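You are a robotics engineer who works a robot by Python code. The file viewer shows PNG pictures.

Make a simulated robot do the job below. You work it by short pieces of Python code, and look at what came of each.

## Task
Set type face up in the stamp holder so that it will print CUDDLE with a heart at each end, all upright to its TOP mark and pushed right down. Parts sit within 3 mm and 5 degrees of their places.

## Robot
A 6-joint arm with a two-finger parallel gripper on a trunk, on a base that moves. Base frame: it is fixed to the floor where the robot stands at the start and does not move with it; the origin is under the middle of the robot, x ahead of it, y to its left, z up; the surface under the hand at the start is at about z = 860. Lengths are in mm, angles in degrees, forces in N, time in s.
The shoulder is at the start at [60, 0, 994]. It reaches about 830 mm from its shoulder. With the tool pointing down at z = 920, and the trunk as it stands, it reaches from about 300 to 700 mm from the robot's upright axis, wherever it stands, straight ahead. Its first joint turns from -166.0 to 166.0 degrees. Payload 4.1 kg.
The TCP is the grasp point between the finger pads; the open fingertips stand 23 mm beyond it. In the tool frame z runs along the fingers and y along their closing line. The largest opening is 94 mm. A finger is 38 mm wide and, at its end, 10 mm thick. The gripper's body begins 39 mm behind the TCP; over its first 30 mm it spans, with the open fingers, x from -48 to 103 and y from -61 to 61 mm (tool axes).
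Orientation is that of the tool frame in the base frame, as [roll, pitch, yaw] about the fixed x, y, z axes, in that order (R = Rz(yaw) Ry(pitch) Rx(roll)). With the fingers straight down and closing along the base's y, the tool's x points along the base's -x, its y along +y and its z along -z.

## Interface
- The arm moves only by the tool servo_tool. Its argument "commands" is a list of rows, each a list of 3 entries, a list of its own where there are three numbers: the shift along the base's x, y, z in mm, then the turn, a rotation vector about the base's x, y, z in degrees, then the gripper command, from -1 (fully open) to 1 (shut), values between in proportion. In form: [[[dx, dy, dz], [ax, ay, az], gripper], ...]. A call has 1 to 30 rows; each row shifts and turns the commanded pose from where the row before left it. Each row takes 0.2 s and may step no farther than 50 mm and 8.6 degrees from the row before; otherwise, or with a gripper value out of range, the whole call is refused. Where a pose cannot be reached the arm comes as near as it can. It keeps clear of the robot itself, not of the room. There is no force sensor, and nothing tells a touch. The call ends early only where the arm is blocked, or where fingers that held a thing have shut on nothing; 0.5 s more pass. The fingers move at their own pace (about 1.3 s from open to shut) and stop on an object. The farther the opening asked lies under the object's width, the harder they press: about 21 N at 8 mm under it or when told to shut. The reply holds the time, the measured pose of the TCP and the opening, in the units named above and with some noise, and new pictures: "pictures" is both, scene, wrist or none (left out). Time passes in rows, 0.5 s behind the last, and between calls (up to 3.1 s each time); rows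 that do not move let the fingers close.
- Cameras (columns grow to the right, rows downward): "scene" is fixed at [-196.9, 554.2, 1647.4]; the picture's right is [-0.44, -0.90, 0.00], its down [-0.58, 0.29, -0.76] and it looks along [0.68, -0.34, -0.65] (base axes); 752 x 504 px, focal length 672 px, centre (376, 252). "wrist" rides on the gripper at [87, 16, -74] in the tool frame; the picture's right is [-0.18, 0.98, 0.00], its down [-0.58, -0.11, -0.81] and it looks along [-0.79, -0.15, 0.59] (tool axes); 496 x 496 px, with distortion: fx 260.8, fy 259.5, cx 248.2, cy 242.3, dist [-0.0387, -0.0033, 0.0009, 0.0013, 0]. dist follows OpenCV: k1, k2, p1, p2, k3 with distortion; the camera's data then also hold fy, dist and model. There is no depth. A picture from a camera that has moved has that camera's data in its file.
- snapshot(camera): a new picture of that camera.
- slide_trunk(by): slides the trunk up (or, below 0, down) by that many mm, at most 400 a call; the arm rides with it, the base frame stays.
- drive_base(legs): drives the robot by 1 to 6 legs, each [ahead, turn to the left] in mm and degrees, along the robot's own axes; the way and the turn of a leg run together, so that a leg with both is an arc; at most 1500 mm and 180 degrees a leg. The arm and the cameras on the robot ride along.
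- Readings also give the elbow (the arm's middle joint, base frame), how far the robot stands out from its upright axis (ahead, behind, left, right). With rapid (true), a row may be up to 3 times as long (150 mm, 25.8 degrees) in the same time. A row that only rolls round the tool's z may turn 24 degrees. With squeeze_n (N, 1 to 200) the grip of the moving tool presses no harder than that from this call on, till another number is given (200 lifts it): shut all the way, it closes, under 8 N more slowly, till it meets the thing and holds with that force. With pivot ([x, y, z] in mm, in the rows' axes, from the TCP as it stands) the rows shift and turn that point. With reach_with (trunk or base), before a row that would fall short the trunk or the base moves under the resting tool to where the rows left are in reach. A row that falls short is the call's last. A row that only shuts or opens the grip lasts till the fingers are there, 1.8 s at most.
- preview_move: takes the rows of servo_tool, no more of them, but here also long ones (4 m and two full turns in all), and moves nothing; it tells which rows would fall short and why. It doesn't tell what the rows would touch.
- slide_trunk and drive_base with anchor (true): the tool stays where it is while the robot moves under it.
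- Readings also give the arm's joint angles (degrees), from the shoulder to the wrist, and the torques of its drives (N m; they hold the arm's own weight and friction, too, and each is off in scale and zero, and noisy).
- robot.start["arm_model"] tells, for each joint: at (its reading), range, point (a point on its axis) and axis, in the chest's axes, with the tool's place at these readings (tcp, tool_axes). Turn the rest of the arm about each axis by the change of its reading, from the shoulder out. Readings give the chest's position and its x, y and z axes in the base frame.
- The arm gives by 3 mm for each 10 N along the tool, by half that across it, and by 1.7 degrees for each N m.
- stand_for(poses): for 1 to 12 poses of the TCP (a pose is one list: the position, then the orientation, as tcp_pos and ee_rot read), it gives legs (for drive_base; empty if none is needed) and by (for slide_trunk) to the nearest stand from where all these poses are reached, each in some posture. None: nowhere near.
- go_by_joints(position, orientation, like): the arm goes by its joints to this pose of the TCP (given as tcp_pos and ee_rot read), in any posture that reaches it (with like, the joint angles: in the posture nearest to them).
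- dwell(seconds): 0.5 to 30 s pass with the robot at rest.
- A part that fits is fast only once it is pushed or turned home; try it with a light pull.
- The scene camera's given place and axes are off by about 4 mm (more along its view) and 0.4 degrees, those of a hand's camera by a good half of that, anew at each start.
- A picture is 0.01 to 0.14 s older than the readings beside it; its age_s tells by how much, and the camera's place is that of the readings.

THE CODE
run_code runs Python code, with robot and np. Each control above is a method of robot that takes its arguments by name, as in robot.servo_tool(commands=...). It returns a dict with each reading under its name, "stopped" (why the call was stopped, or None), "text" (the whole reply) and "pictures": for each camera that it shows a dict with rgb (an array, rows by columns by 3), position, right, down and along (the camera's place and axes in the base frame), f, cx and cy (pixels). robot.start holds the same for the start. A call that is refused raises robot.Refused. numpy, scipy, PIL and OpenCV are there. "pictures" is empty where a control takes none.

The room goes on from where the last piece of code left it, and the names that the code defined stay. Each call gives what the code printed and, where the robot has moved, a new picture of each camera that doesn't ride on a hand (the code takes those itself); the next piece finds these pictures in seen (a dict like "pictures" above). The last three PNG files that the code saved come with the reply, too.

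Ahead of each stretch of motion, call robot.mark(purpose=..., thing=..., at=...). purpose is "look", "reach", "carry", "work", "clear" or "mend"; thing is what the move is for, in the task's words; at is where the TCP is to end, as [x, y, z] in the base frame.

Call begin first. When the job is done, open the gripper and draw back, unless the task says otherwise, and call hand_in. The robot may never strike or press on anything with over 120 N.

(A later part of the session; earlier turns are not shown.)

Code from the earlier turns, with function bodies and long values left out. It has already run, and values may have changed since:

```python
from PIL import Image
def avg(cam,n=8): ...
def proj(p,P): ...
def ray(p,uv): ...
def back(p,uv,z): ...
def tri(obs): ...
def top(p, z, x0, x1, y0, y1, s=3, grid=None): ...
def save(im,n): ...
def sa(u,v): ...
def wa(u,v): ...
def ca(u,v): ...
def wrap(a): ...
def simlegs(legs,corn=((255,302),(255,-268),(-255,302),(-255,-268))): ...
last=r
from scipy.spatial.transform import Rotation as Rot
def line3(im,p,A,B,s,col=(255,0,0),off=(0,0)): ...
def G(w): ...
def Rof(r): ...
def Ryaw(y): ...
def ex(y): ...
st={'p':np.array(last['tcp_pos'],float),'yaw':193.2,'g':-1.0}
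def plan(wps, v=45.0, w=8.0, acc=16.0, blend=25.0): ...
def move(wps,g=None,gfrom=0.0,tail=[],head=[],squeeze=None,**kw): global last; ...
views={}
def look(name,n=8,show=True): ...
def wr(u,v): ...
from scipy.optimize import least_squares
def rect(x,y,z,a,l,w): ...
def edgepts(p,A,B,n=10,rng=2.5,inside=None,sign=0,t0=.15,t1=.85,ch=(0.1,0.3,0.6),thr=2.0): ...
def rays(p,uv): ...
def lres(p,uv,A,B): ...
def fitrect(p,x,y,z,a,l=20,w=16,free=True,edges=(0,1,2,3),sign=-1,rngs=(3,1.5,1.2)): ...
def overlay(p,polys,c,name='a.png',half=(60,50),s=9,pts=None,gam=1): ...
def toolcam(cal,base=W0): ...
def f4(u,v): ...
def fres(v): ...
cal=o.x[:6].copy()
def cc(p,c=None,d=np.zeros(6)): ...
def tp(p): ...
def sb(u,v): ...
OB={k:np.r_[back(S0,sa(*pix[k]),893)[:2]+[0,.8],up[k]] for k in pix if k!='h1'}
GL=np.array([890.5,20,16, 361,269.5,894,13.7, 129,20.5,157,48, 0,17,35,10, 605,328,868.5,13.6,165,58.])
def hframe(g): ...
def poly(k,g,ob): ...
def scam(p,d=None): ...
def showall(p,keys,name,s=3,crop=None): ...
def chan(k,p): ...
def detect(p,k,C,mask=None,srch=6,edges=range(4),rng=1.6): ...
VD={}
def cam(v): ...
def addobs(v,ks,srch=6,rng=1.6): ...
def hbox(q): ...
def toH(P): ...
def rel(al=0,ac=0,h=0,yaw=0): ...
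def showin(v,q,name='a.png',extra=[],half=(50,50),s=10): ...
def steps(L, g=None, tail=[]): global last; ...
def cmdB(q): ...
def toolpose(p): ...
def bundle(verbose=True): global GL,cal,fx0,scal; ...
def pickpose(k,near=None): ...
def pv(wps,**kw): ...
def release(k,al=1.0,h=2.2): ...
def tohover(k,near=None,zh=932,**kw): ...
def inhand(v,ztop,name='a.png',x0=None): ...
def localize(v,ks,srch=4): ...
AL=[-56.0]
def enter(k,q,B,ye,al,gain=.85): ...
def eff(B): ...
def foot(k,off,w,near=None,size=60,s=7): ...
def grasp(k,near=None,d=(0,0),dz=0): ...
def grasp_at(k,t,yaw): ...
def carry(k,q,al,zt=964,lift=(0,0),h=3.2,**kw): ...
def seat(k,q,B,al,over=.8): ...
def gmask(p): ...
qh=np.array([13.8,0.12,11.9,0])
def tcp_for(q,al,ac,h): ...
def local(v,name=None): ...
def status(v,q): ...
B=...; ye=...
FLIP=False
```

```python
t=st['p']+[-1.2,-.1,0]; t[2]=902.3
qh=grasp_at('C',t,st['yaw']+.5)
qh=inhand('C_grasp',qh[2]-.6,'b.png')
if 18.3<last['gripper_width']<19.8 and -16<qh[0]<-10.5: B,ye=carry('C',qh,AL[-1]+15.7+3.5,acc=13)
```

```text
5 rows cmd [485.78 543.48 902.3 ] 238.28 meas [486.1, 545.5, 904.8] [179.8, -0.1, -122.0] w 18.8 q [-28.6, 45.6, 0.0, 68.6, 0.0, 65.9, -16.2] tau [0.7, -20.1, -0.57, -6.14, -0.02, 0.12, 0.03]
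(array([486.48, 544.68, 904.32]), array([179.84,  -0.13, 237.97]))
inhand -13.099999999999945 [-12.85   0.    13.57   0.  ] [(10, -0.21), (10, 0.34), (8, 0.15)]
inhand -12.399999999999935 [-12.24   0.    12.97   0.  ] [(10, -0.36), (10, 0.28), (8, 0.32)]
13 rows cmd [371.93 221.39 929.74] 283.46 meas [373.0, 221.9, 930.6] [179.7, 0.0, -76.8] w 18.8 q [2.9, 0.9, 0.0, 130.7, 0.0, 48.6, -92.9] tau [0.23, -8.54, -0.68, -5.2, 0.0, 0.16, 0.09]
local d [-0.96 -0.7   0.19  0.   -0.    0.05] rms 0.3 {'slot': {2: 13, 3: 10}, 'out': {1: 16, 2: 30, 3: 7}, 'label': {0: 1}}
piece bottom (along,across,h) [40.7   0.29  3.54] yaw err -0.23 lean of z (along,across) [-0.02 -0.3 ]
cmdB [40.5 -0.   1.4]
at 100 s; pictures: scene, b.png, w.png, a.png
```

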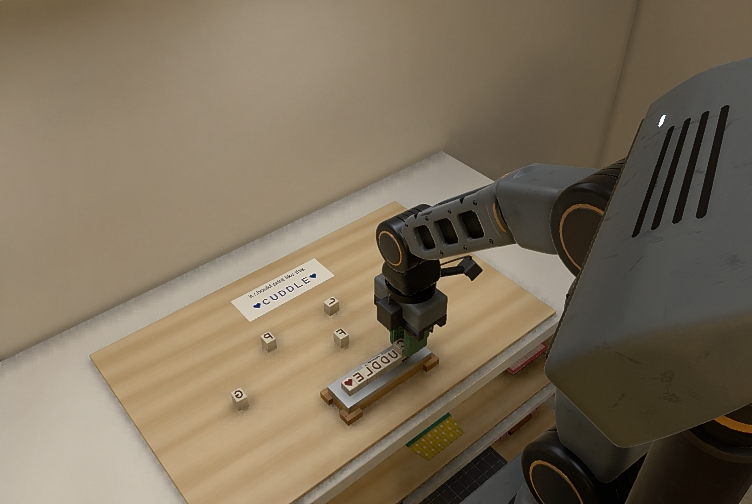

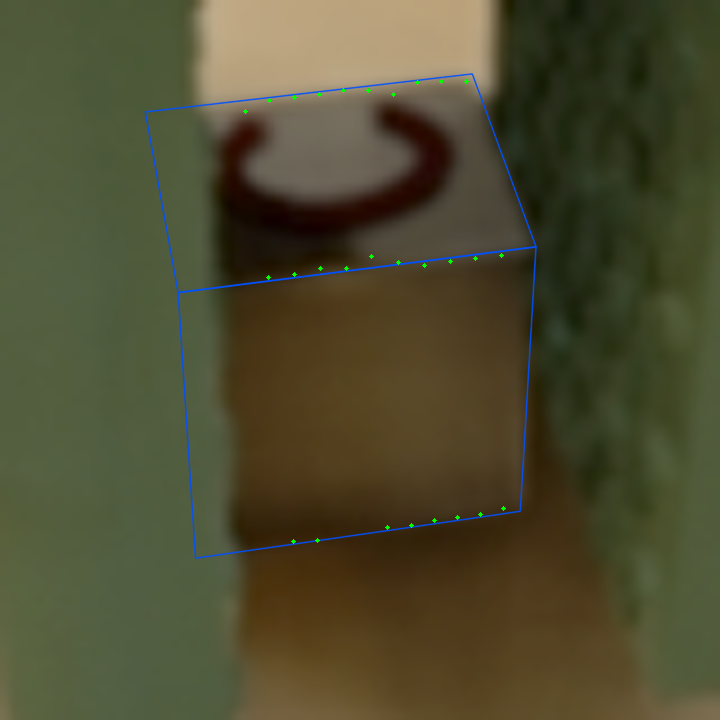

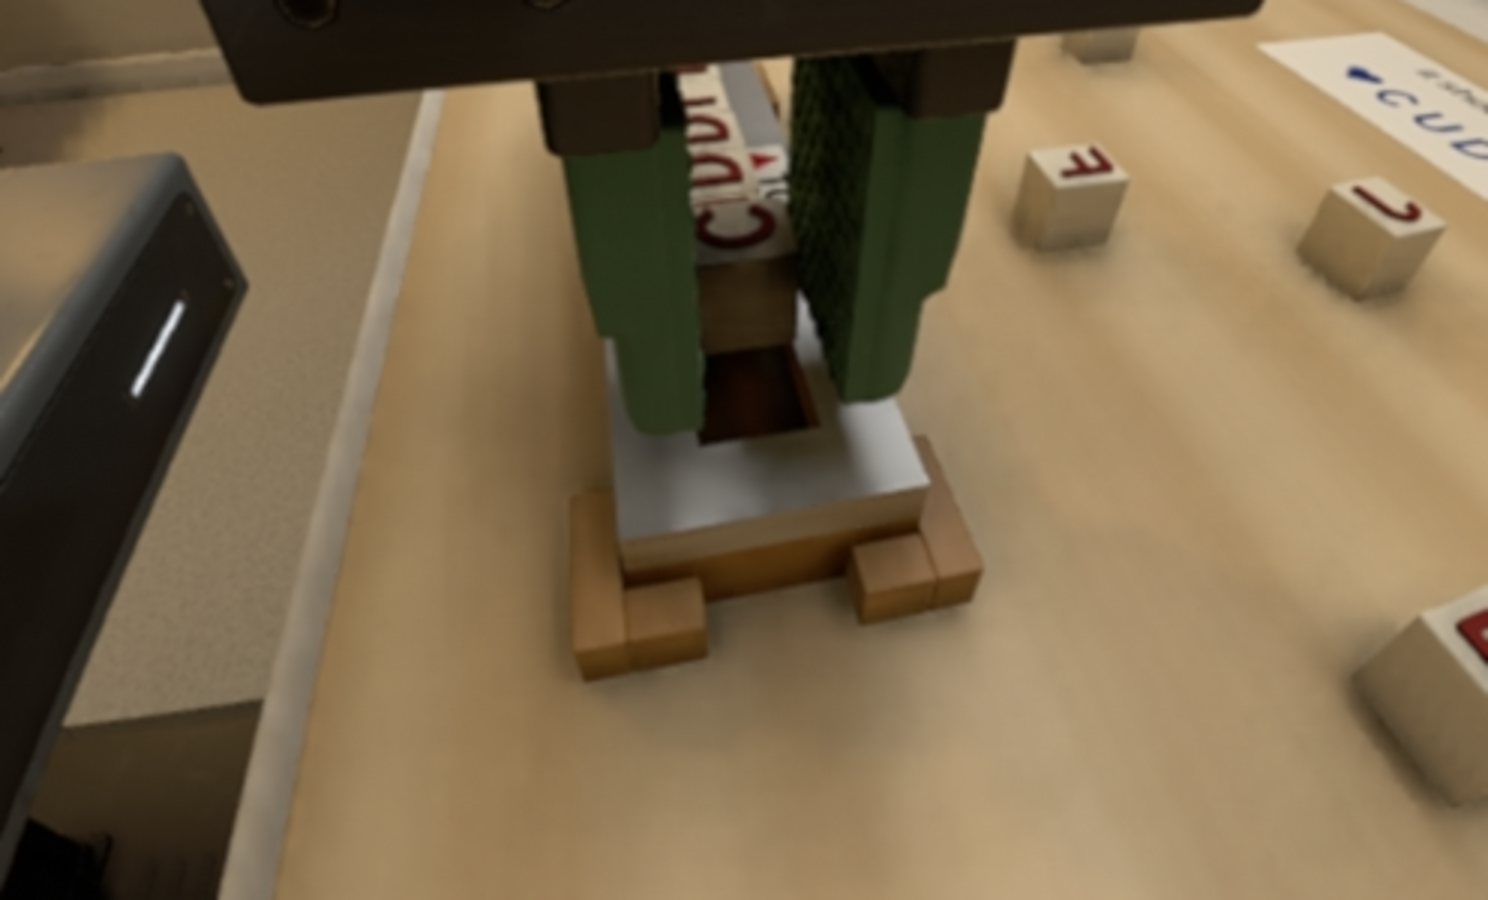

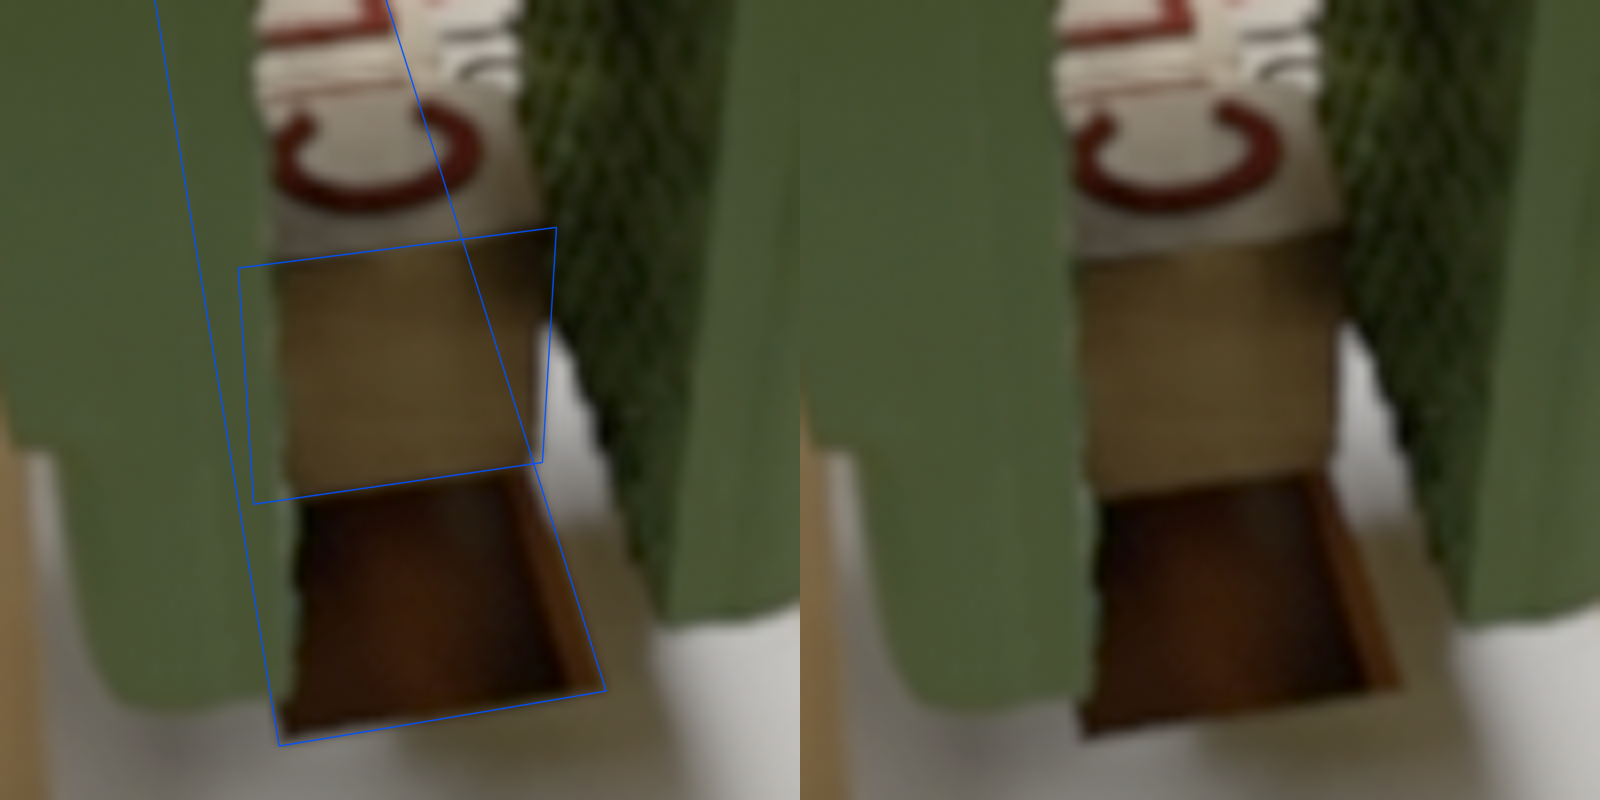

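```python
B,ye=enter('C',qh,B,ye,AL[-1]+15.7+1.6,gain=.6)
if B[2]<-1.4: B,ye=seat('C',qh,B,AL[-1]+15.6,over=1.0); print(eff(B))
```

```text
cmd [371.57 222.33 923.6 ] 283.62 meas [372.2, 221.7, 926.1] [179.7, 0.0, -76.3] w 18.8 q [2.8, 1.6, 0.0, 131.1, 0.0, 47.5, -93.3] tau [0.59, -8.36, -0.84, -4.86, -0.06, 0.04, 0.01] None
local d [-0.33  0.81 -0.95 -0.    0.    0.13] rms 0.23 {'slot': {2: 13, 3: 5}, 'out': {1: 16, 2: 26}, 'label': {1: 1}}
piece bottom (along,across,h) [39.38  0.   -3.39] yaw err 0.34 lean of z (along,across) [ 0.01 -0.29]
cmdB [39.5  -0.16 -4.74]
cmd [371.02 224.64 915.29] 283.62 meas [373.5, 223.4, 921.0] [180.0, -0.1, -76.3] w 18.8 q [2.3, 2.4, 0.0, 131.6, -0.2, 46.2, -92.7] tau [-0.79, -6.7, -0.99, -3.93, 0.6, 0.02, -0.01] None
local d [-0.94  0.64 -0.92 -0.    0.   -0.01] rms 0.24 {'slot': {2: 14, 3: 2}, 'out': {1: 19, 2: 23}, 'label': {}}
piece bottom (along,across,h) [38.12  0.16 -8.34] yaw err 0.22 lean of z (along,across) [ 0.08 -0.1 ]
cmdB [ 37.12  -0.16 -13.05]
37.745961519177
at 102 s; pictures: scene, a.png
```

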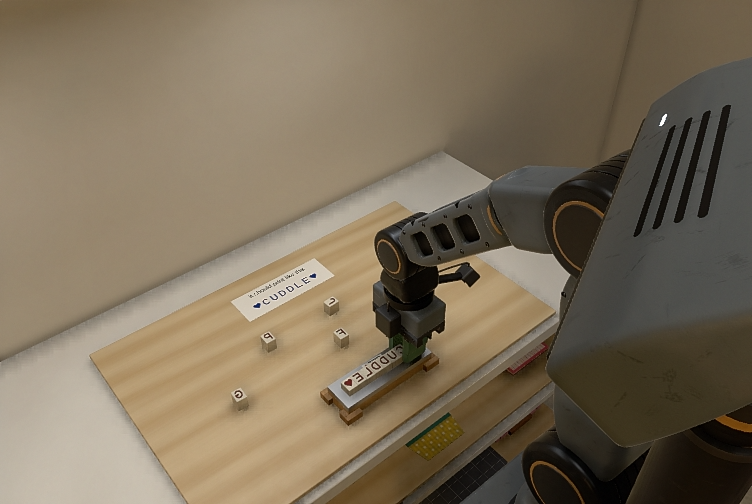

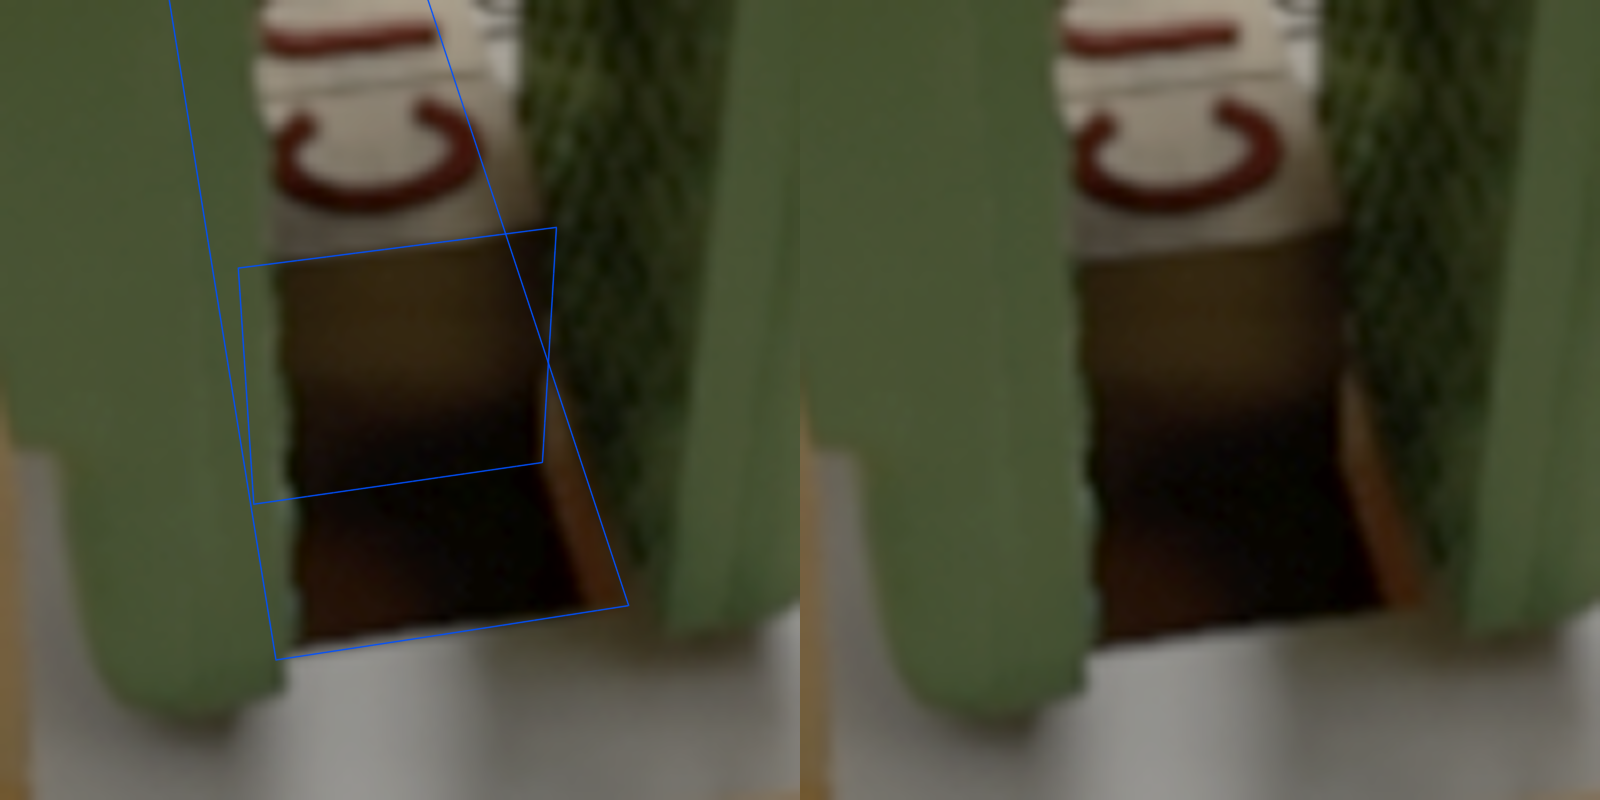

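```python
AL.append(37.9)
release('C',1.0,3.0)
OFF=13.5
tohover('h2',zh=930,acc=14,w=8.5)
```

```text
cmd [371.25 223.67 918.29] 283.62 meas [372.8, 224.8, 920.7] [180.0, -0.1, -76.2] w 36.1 q [2.2, 2.4, 0.0, 131.5, -0.2, 46.3, -92.6] tau [0.77, -8.94, -0.58, -4.64, 0.05, 0.03, -0.01] None
18 rows cmd [544.34  28.31 930.  ] 169.27 meas [546.4, 26.6, 933.4] [179.8, -0.1, 169.1] w 36.1 q [29.1, 31.0, 0.0, 88.3, 0.2, 60.9, -5.2] tau [0.48, -17.6, -0.7, -5.76, -0.03, 0.05, -0.03]
(array([545.82,  27.54, 933.28]), array([179.77,  -0.14, 169.12]))
at 107 s; pictures: scene, w.png, a.png
```

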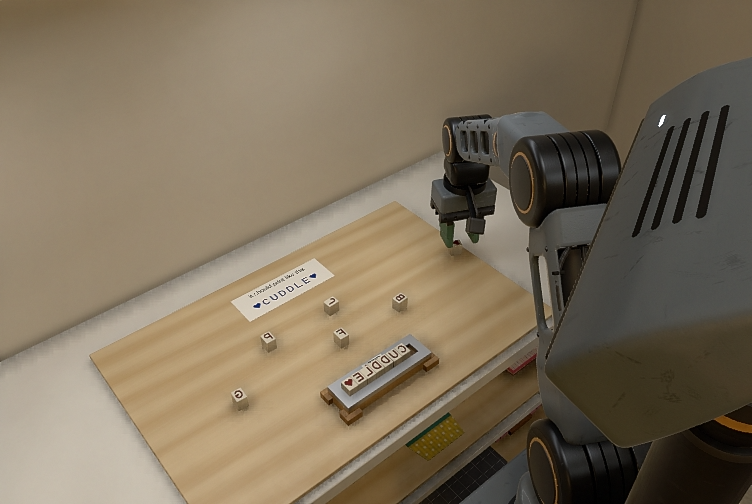

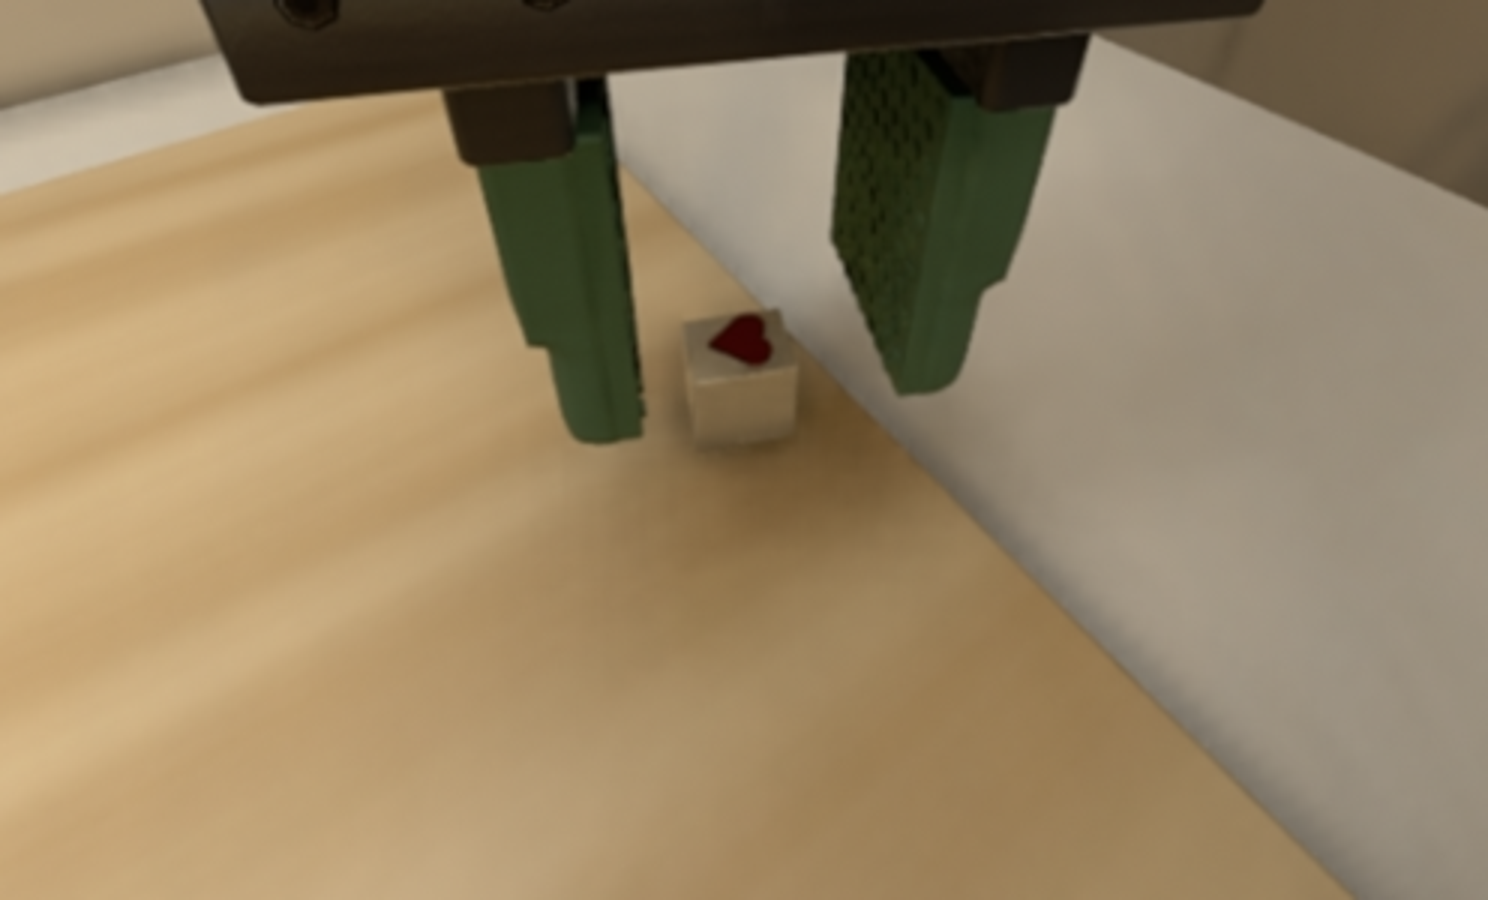

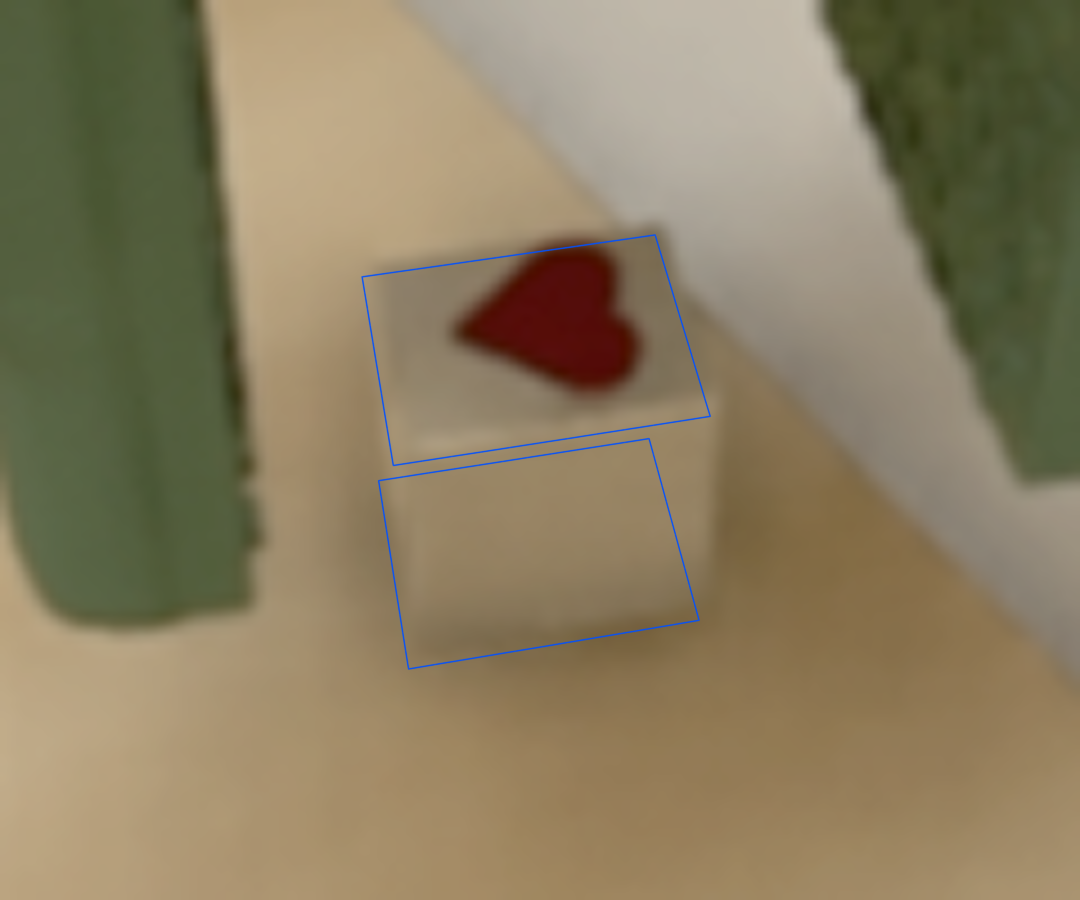

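```python
t=st['p']+[-.3,-.8,0]; t[2]=902.3
qh=grasp_at('h2',t,st['yaw'])
qh=inhand('h2_grasp',qh[2]-.3,'b.png')
if 18.3<last['gripper_width']<19.8 and -16<qh[0]<-10.5: B,ye=carry('h2',qh,57.2,zt=956,h=3.5,acc=13,w=8.5)
```

```text
5 rows cmd [544.04  27.51 902.3 ] 169.27 meas [545.4, 27.2, 905.0] [179.7, 0.0, 169.2] w 19.0 q [29.1, 33.1, 0.0, 90.0, 0.2, 57.0, -5.4] tau [0.74, -17.19, -0.86, -5.64, -0.07, 0.15, 0.09]
(array([544.91,  27.77, 905.3 ]), array([179.76,  -0.05, 169.27]))
inhand -13.199999999999946 [-13.72   0.    14.56   0.  ] [(10, -0.11), (0, None), (7, 0.15)]
inhand -12.899999999999942 [-13.4    0.    14.26   0.  ] [(10, -0.19), (0, None), (7, 0.26)]
18 rows cmd [375.83 205.08 931.32] 283.46 meas [377.5, 206.2, 932.8] [180.0, -0.2, -76.6] w 19.0 q [5.9, 0.9, 0.0, 130.4, -0.1, 48.8, -95.8] tau [1.27, -8.91, -0.61, -4.84, -0.04, 0.14, -0.01]
local d [-0.84 -0.21  2.38  0.    0.   -2.63] rms 1.79 {'slot': {}, 'out': {1: 8, 3: 1}, 'label': {0: 3, 1: 2, 3: 1}}
piece bottom (along,across,h) [55.86  1.52  6.26] yaw err -2.74 lean of z (along,across) [ 0.19 -0.04]
cmdB [56.1  0.   1.7]
at 113 s; pictures: scene, b.png, w.png, a.png
```

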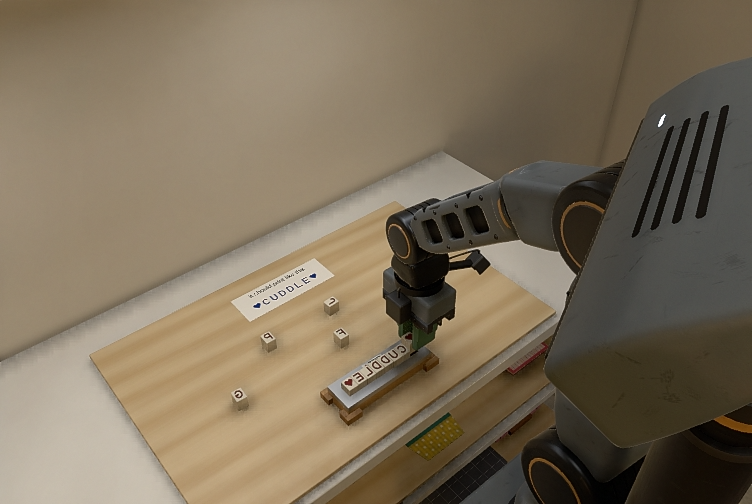

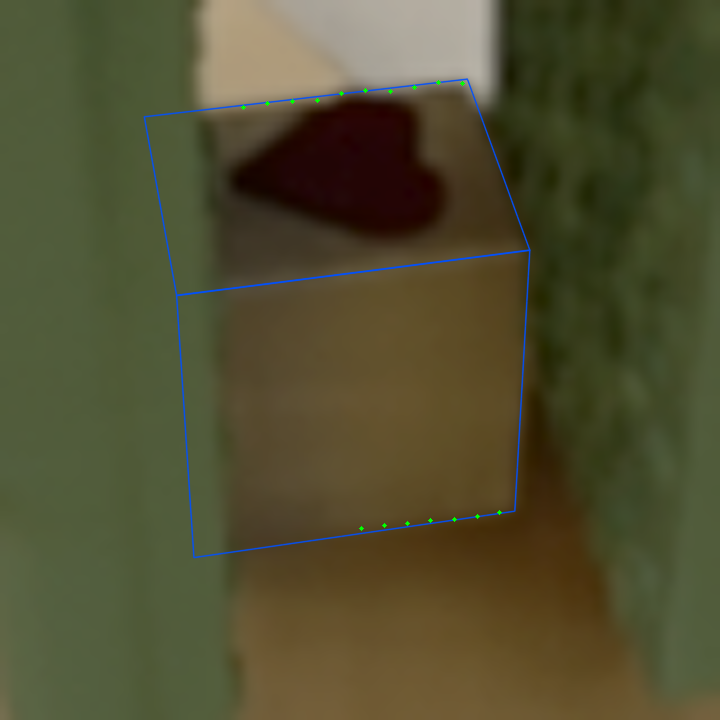

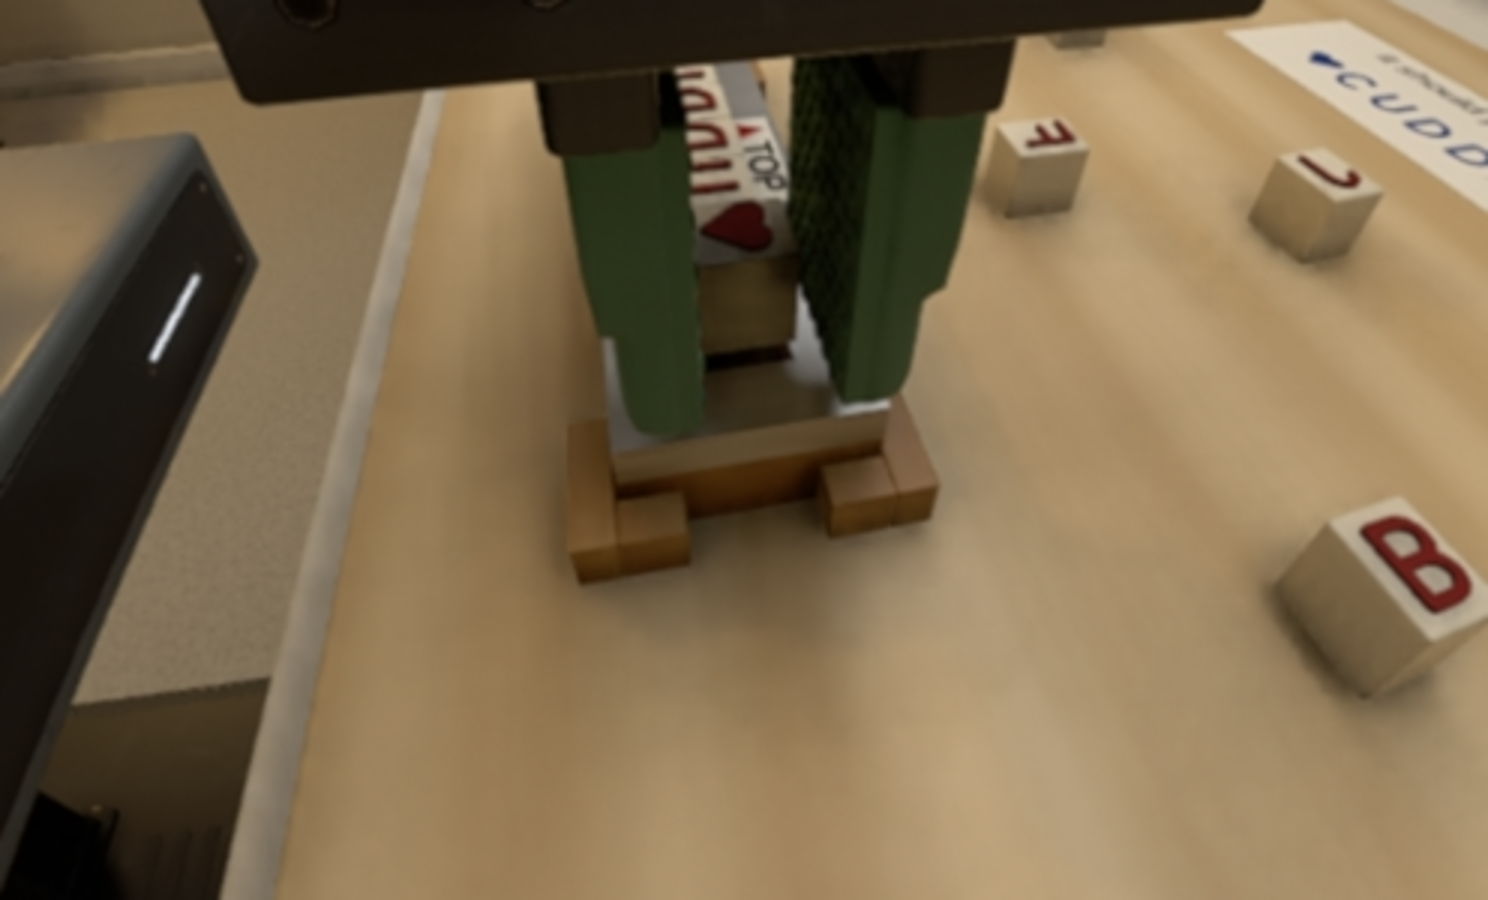

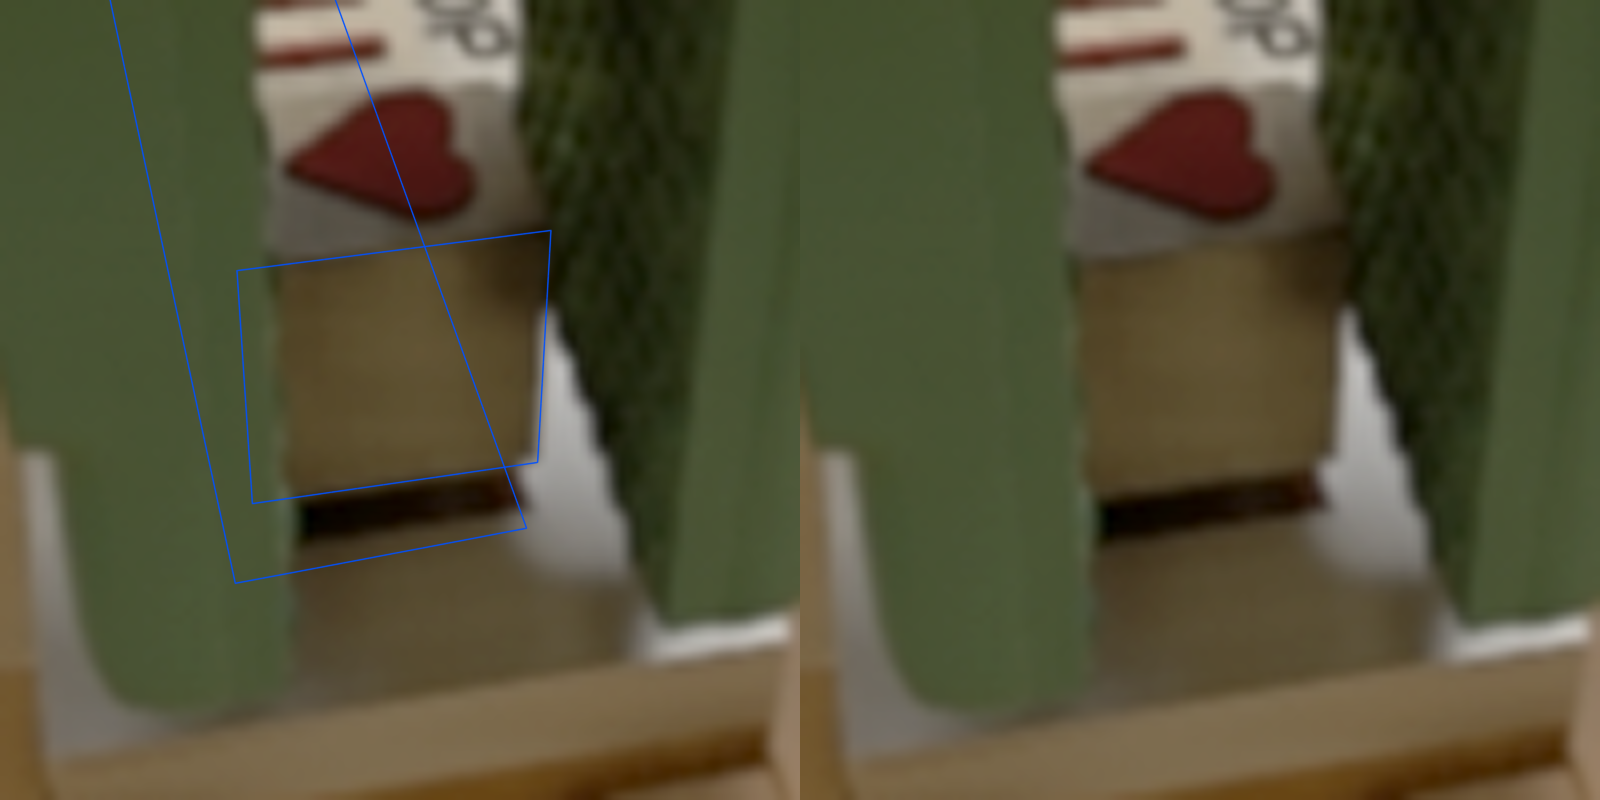

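```python
def H(a,c_,h):
    c,u,v=hframe(GL); return c+v*a+u*c_+np.array([0,0,h])
LN={'bl':((66,-31.6,-13.2),(84,-31.6,-13.2)),'br':((72,31.6,-13.2),(84,31.6,-13.2)),
    'etl':((85.7,-30,-13.2),(85.7,-9,-13.2)),'etr':((85.7,9,-13.2),(85.7,30,-13.2)),
    'ebl':((85.7,-30,-24.7),(85.7,-9,-24.7)),'ebr':((85.7,9,-24.7),(85.7,30,-24.7)),
    'vl':((85.7,-31.6,-15),(85.7,-31.6,-23)),'vr':((85.7,31.6,-15),(85.7,31.6,-23)),
    'vil':((85.7,-6.8,-16),(85.7,-6.8,-23)),'ir':((79,6.8,-13.2),(85,6.8,-13.2)),
    'fb':((77.8,-20,-8.6),(77.8,20,-8.6)),'se':((64.3,-4,0),(64.3,7,0)),'ol':((64,-23.9,0),(76,-23.9,0)),'oe':((77.8,15,0),(77.8,22.5,0))}
def lnobs(v,rng=3):
    p=cam(v); return {k:edgepts(p,H(*a),H(*b),n=10,rng=rng,t0=0,t1=1,ch=(.3,.3,.4),thr=1.5) for k,(a,b) in LN.items()}
refs=['D2_low','D2_seat','C_low','C_in','C_seat']; RB={}
for v in refs:
    O=lnobs(v); RB[v]={k:np.median(lres(cam(v),O[k],H(*LN[k][0]),H(*LN[k][1]))) if len(O[k])>4 else np.nan for k in LN}
for k in LN: print(k,np.array([RB[v][k] for v in refs]))
VD['h2_low']=np.array([-.7,-.6,0,0,0,0])
p=cam('h2_low');O=lnobs('h2_low')
print({k:(len(O[k]),round(float(np.median(lres(p,O[k],H(*LN[k][0]),H(*LN[k][1])))),2) if len(O[k]) else None) for k in LN})
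overlay(p,[np.array([H(*a),H(*b)]) for a,b in LN.values()],H(78,0,-8),half=(80,60),s=9,pts=np.vstack(list(O.values())),gam=.7);
```

```text
bl [1.68 1.73 1.68 1.1  1.95]
br [-0.56 -0.71 -0.54  0.35 -0.27]
etl [1.16 1.4  1.4  1.11 1.36]
etr [0.93 1.05 1.1  0.8  1.12]
ebl [ nan  nan 1.24 0.99 1.12]
ebr [1.28 1.51 1.15 0.69 1.08]
vl [ nan  nan 1.91 1.76 1.92]
vr [-1.   -1.34 -0.8   0.24 -0.48]
vil [nan nan nan nan nan]
ir [ 1.35  1.63 -0.36  0.   -0.27]
fb [0.44 0.67 0.75 0.55 0.64]
se [-0.    0.04 -0.05 -0.   -0.14]
ol [0.16 0.24 0.09 0.18 0.14]
oe [0.14 0.07 0.17 0.09 0.09]
{'bl': (9, 1.18), 'br': (10, -0.83), 'etl': (10, 2.14), 'etr': (9, 1.63), 'ebl': (10, 1.69), 'ebr': (10, 1.59), 'vl': (9, 1.36), 'vr': (10, -1.3), 'vil': (1, 2.54), 'ir': (7, -0.46), 'fb': (10, 1.3), 'se': (10, 0.76), 'ol': (10, -0.38), 'oe': (10, -1.84)}
at 113 s; pictures: a.png
```

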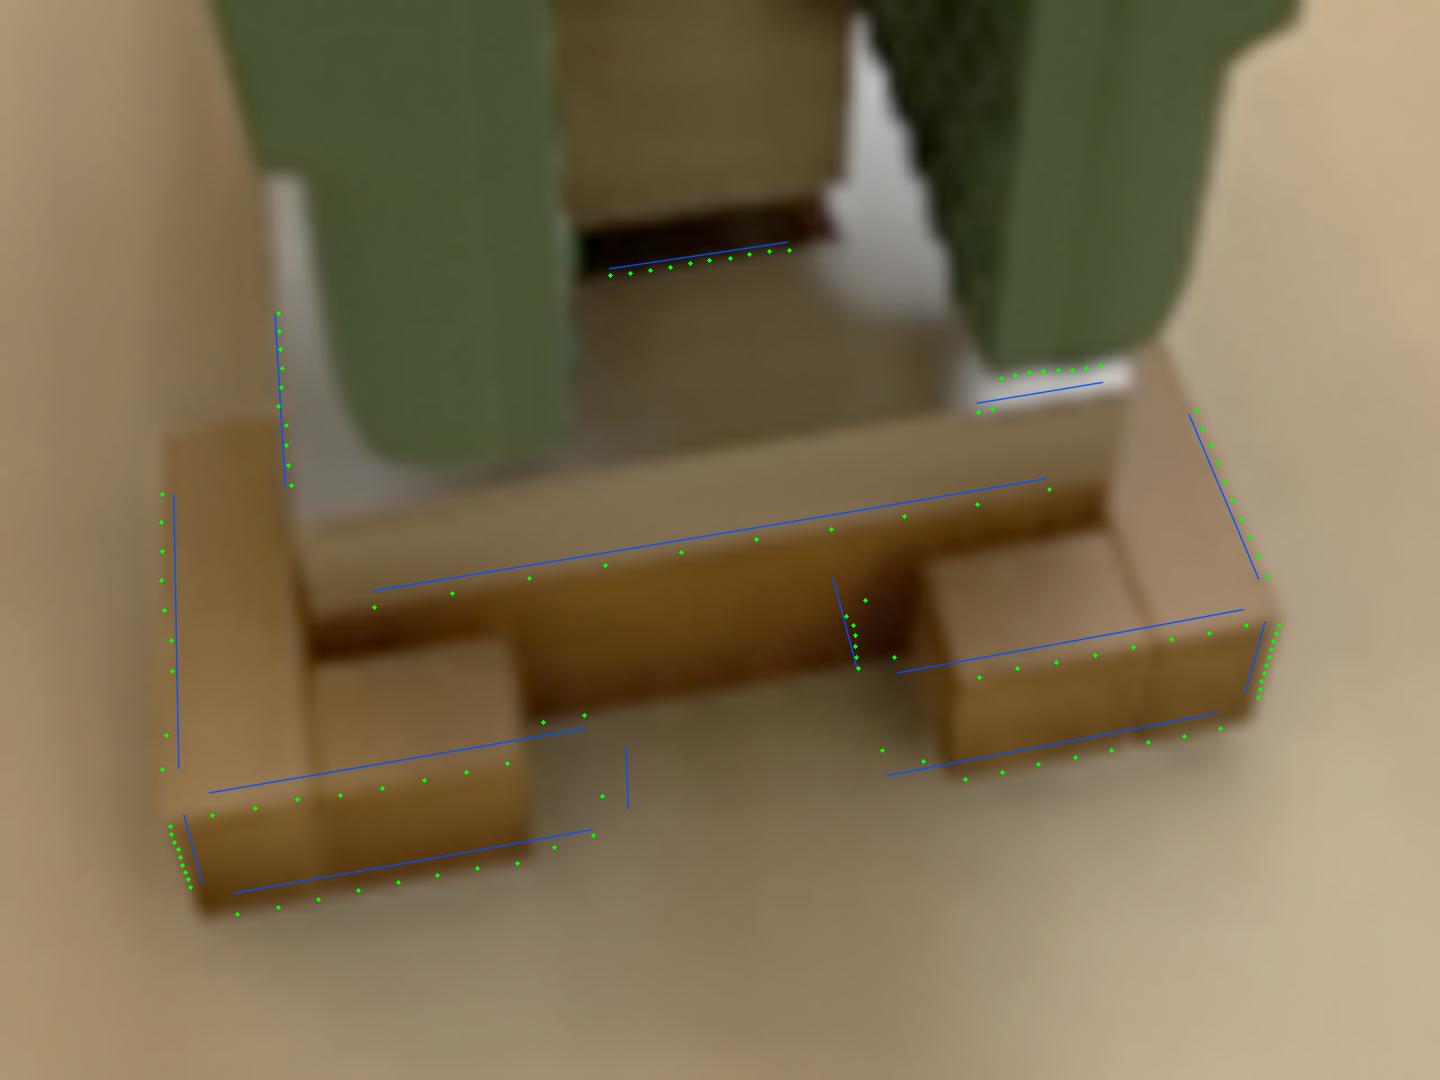

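```python
use=['bl','br','etl','etr','ebl','ebr','vl','vr','fb','se','ol']
LB={k:np.nanmedian([RB[v][k] for v in['D2_low','D2_seat','C_low']]) for k in use}
def local(v,name=None):
    VD[v]=np.array([-.7,-.5,0,0,0,0.])
    for it in range(2):
        O=lnobs(v,3.2)
        def f(d):
            p=cc(views[v],cal,d); r=[(d-[-.5,-.3,-.2,0,0,0])/[.7,.7,.5,.03,.03,.06]*.4]
            for k in use:
                if len(O[k])>4: r.append(lres(p,O[k],H(*LN[k][0]),H(*LN[k][1]))-LB[k])
            return np.concatenate(r)
        o=least_squares(f,VD[v],loss='cauchy',f_scale=.4); VD[v]=o.x
    t,R=toolpose(views[v]); R=Rot.from_rotvec(np.radians(o.x[3:])).as_matrix()@R
    print('local d',o.x,'mad',np.median(abs(o.fun)).round(2))
    return t+o.x[:3],R
B,ye=status('h2_low',qh); showin('h2_low',qh,s=8)
```

```text
local d [-0.97 -0.22  0.5  -0.44  0.   -0.03] mad 0.11
piece bottom (along,across,h) [56.09  0.73  4.29] yaw err -0.14 lean of z (along,across) [ 0.62 -0.14]
at 113 s; pictures: a.png
```

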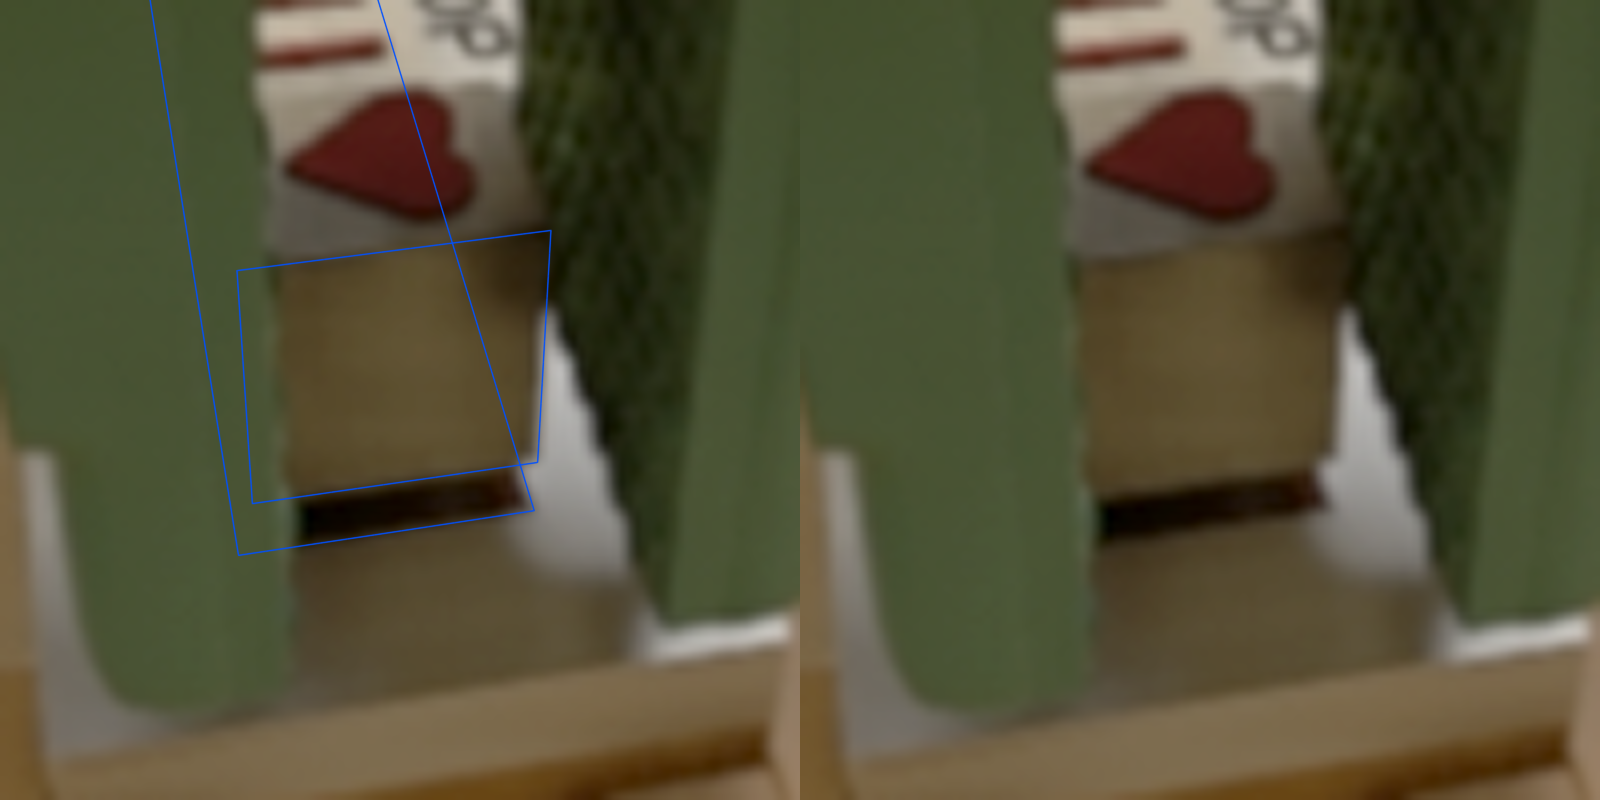

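```python
def local(v,name=None):
    VD[v]=np.array([-.7,-.5,0,0,0,0.])
    for it in range(2):
        O=lnobs(v,3.2)
        def f(d):
            p=cc(views[v],cal,d); r=[(d-[-.5,-.3,-.2,0,0,0])/[.7,.7,.5,.03,.03,.06]]
            for k in use:
                if len(O[k])>4:
                    e=(lres(p,O[k],H(*LN[k][0]),H(*LN[k][1]))-LB[k])/.4; r.append(np.sign(e)*np.sqrt(np.log1p(e*e)))
            return np.concatenate(r)
        o=least_squares(f,VD[v]); VD[v]=o.x
    t,R=toolpose(views[v]); R=Rot.from_rotvec(np.radians(o.x[3:])).as_matrix()@R
    print('local d',o.x,'mad',np.median(abs(o.fun)).round(2))
    return t+o.x[:3],R
B,ye=status('h2_low',qh)
assert 55.3<B[0]<57.3 and .2<B[1]<1.2
B,ye=enter('h2',qh,B,0,54.7,gain=.95)
if B[2]<-1.6:
    B,ye=seat('h2',qh,B,54.3,over=0); print(eff(B))
    Image.fromarray(views['h2_seat']['rgb'][:300]).resize((1488,900),Image.BICUBIC).rotate(180).save('w.png')
```

```text
local d [-0.97 -0.59  0.53 -0.01  0.01 -0.04] mad 0.3
piece bottom (along,across,h) [56.19  0.7   4.41] yaw err -0.15 lean of z (along,across) [ 0.2  -0.04]
cmd [374.91 206.39 924.32] 283.46 meas [375.8, 206.1, 927.2] [179.9, -0.2, -76.7] w 19.0 q [5.7, 1.7, 0.0, 130.9, -0.1, 47.5, -95.6] tau [0.28, -8.65, -0.67, -5.08, 0.03, 0.0, -0.01] None
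local d [ 0.23 -0.02 -0.21 -0.    0.   -0.02] mad 0.34
piece bottom (along,across,h) [55.4   0.17 -2.51] yaw err -0.22 lean of z (along,across) [ 0.12 -0.12]
cmdB [54.61 -0.59 -5.31]
cmd [374.65 207.46 915.12] 283.46 meas [376.6, 206.6, 921.5] [180.0, -0.2, -76.6] w 19.0 q [5.5, 2.5, 0.0, 131.3, -0.2, 46.3, -95.4] tau [-0.16, -5.94, -0.69, -3.93, 0.51, -0.63, 0.07] None
local d [-0.8  -0.04 -0.21 -0.    0.   -0.03] mad 0.34
piece bottom (along,across,h) [54.63  0.18 -8.39] yaw err -0.14 lean of z (along,across) [ 0.16 -0.08]
cmdB [ 53.52  -0.59 -14.5 ]
54.29786601837764
at 115 s; pictures: scene, a.png, w.png
```

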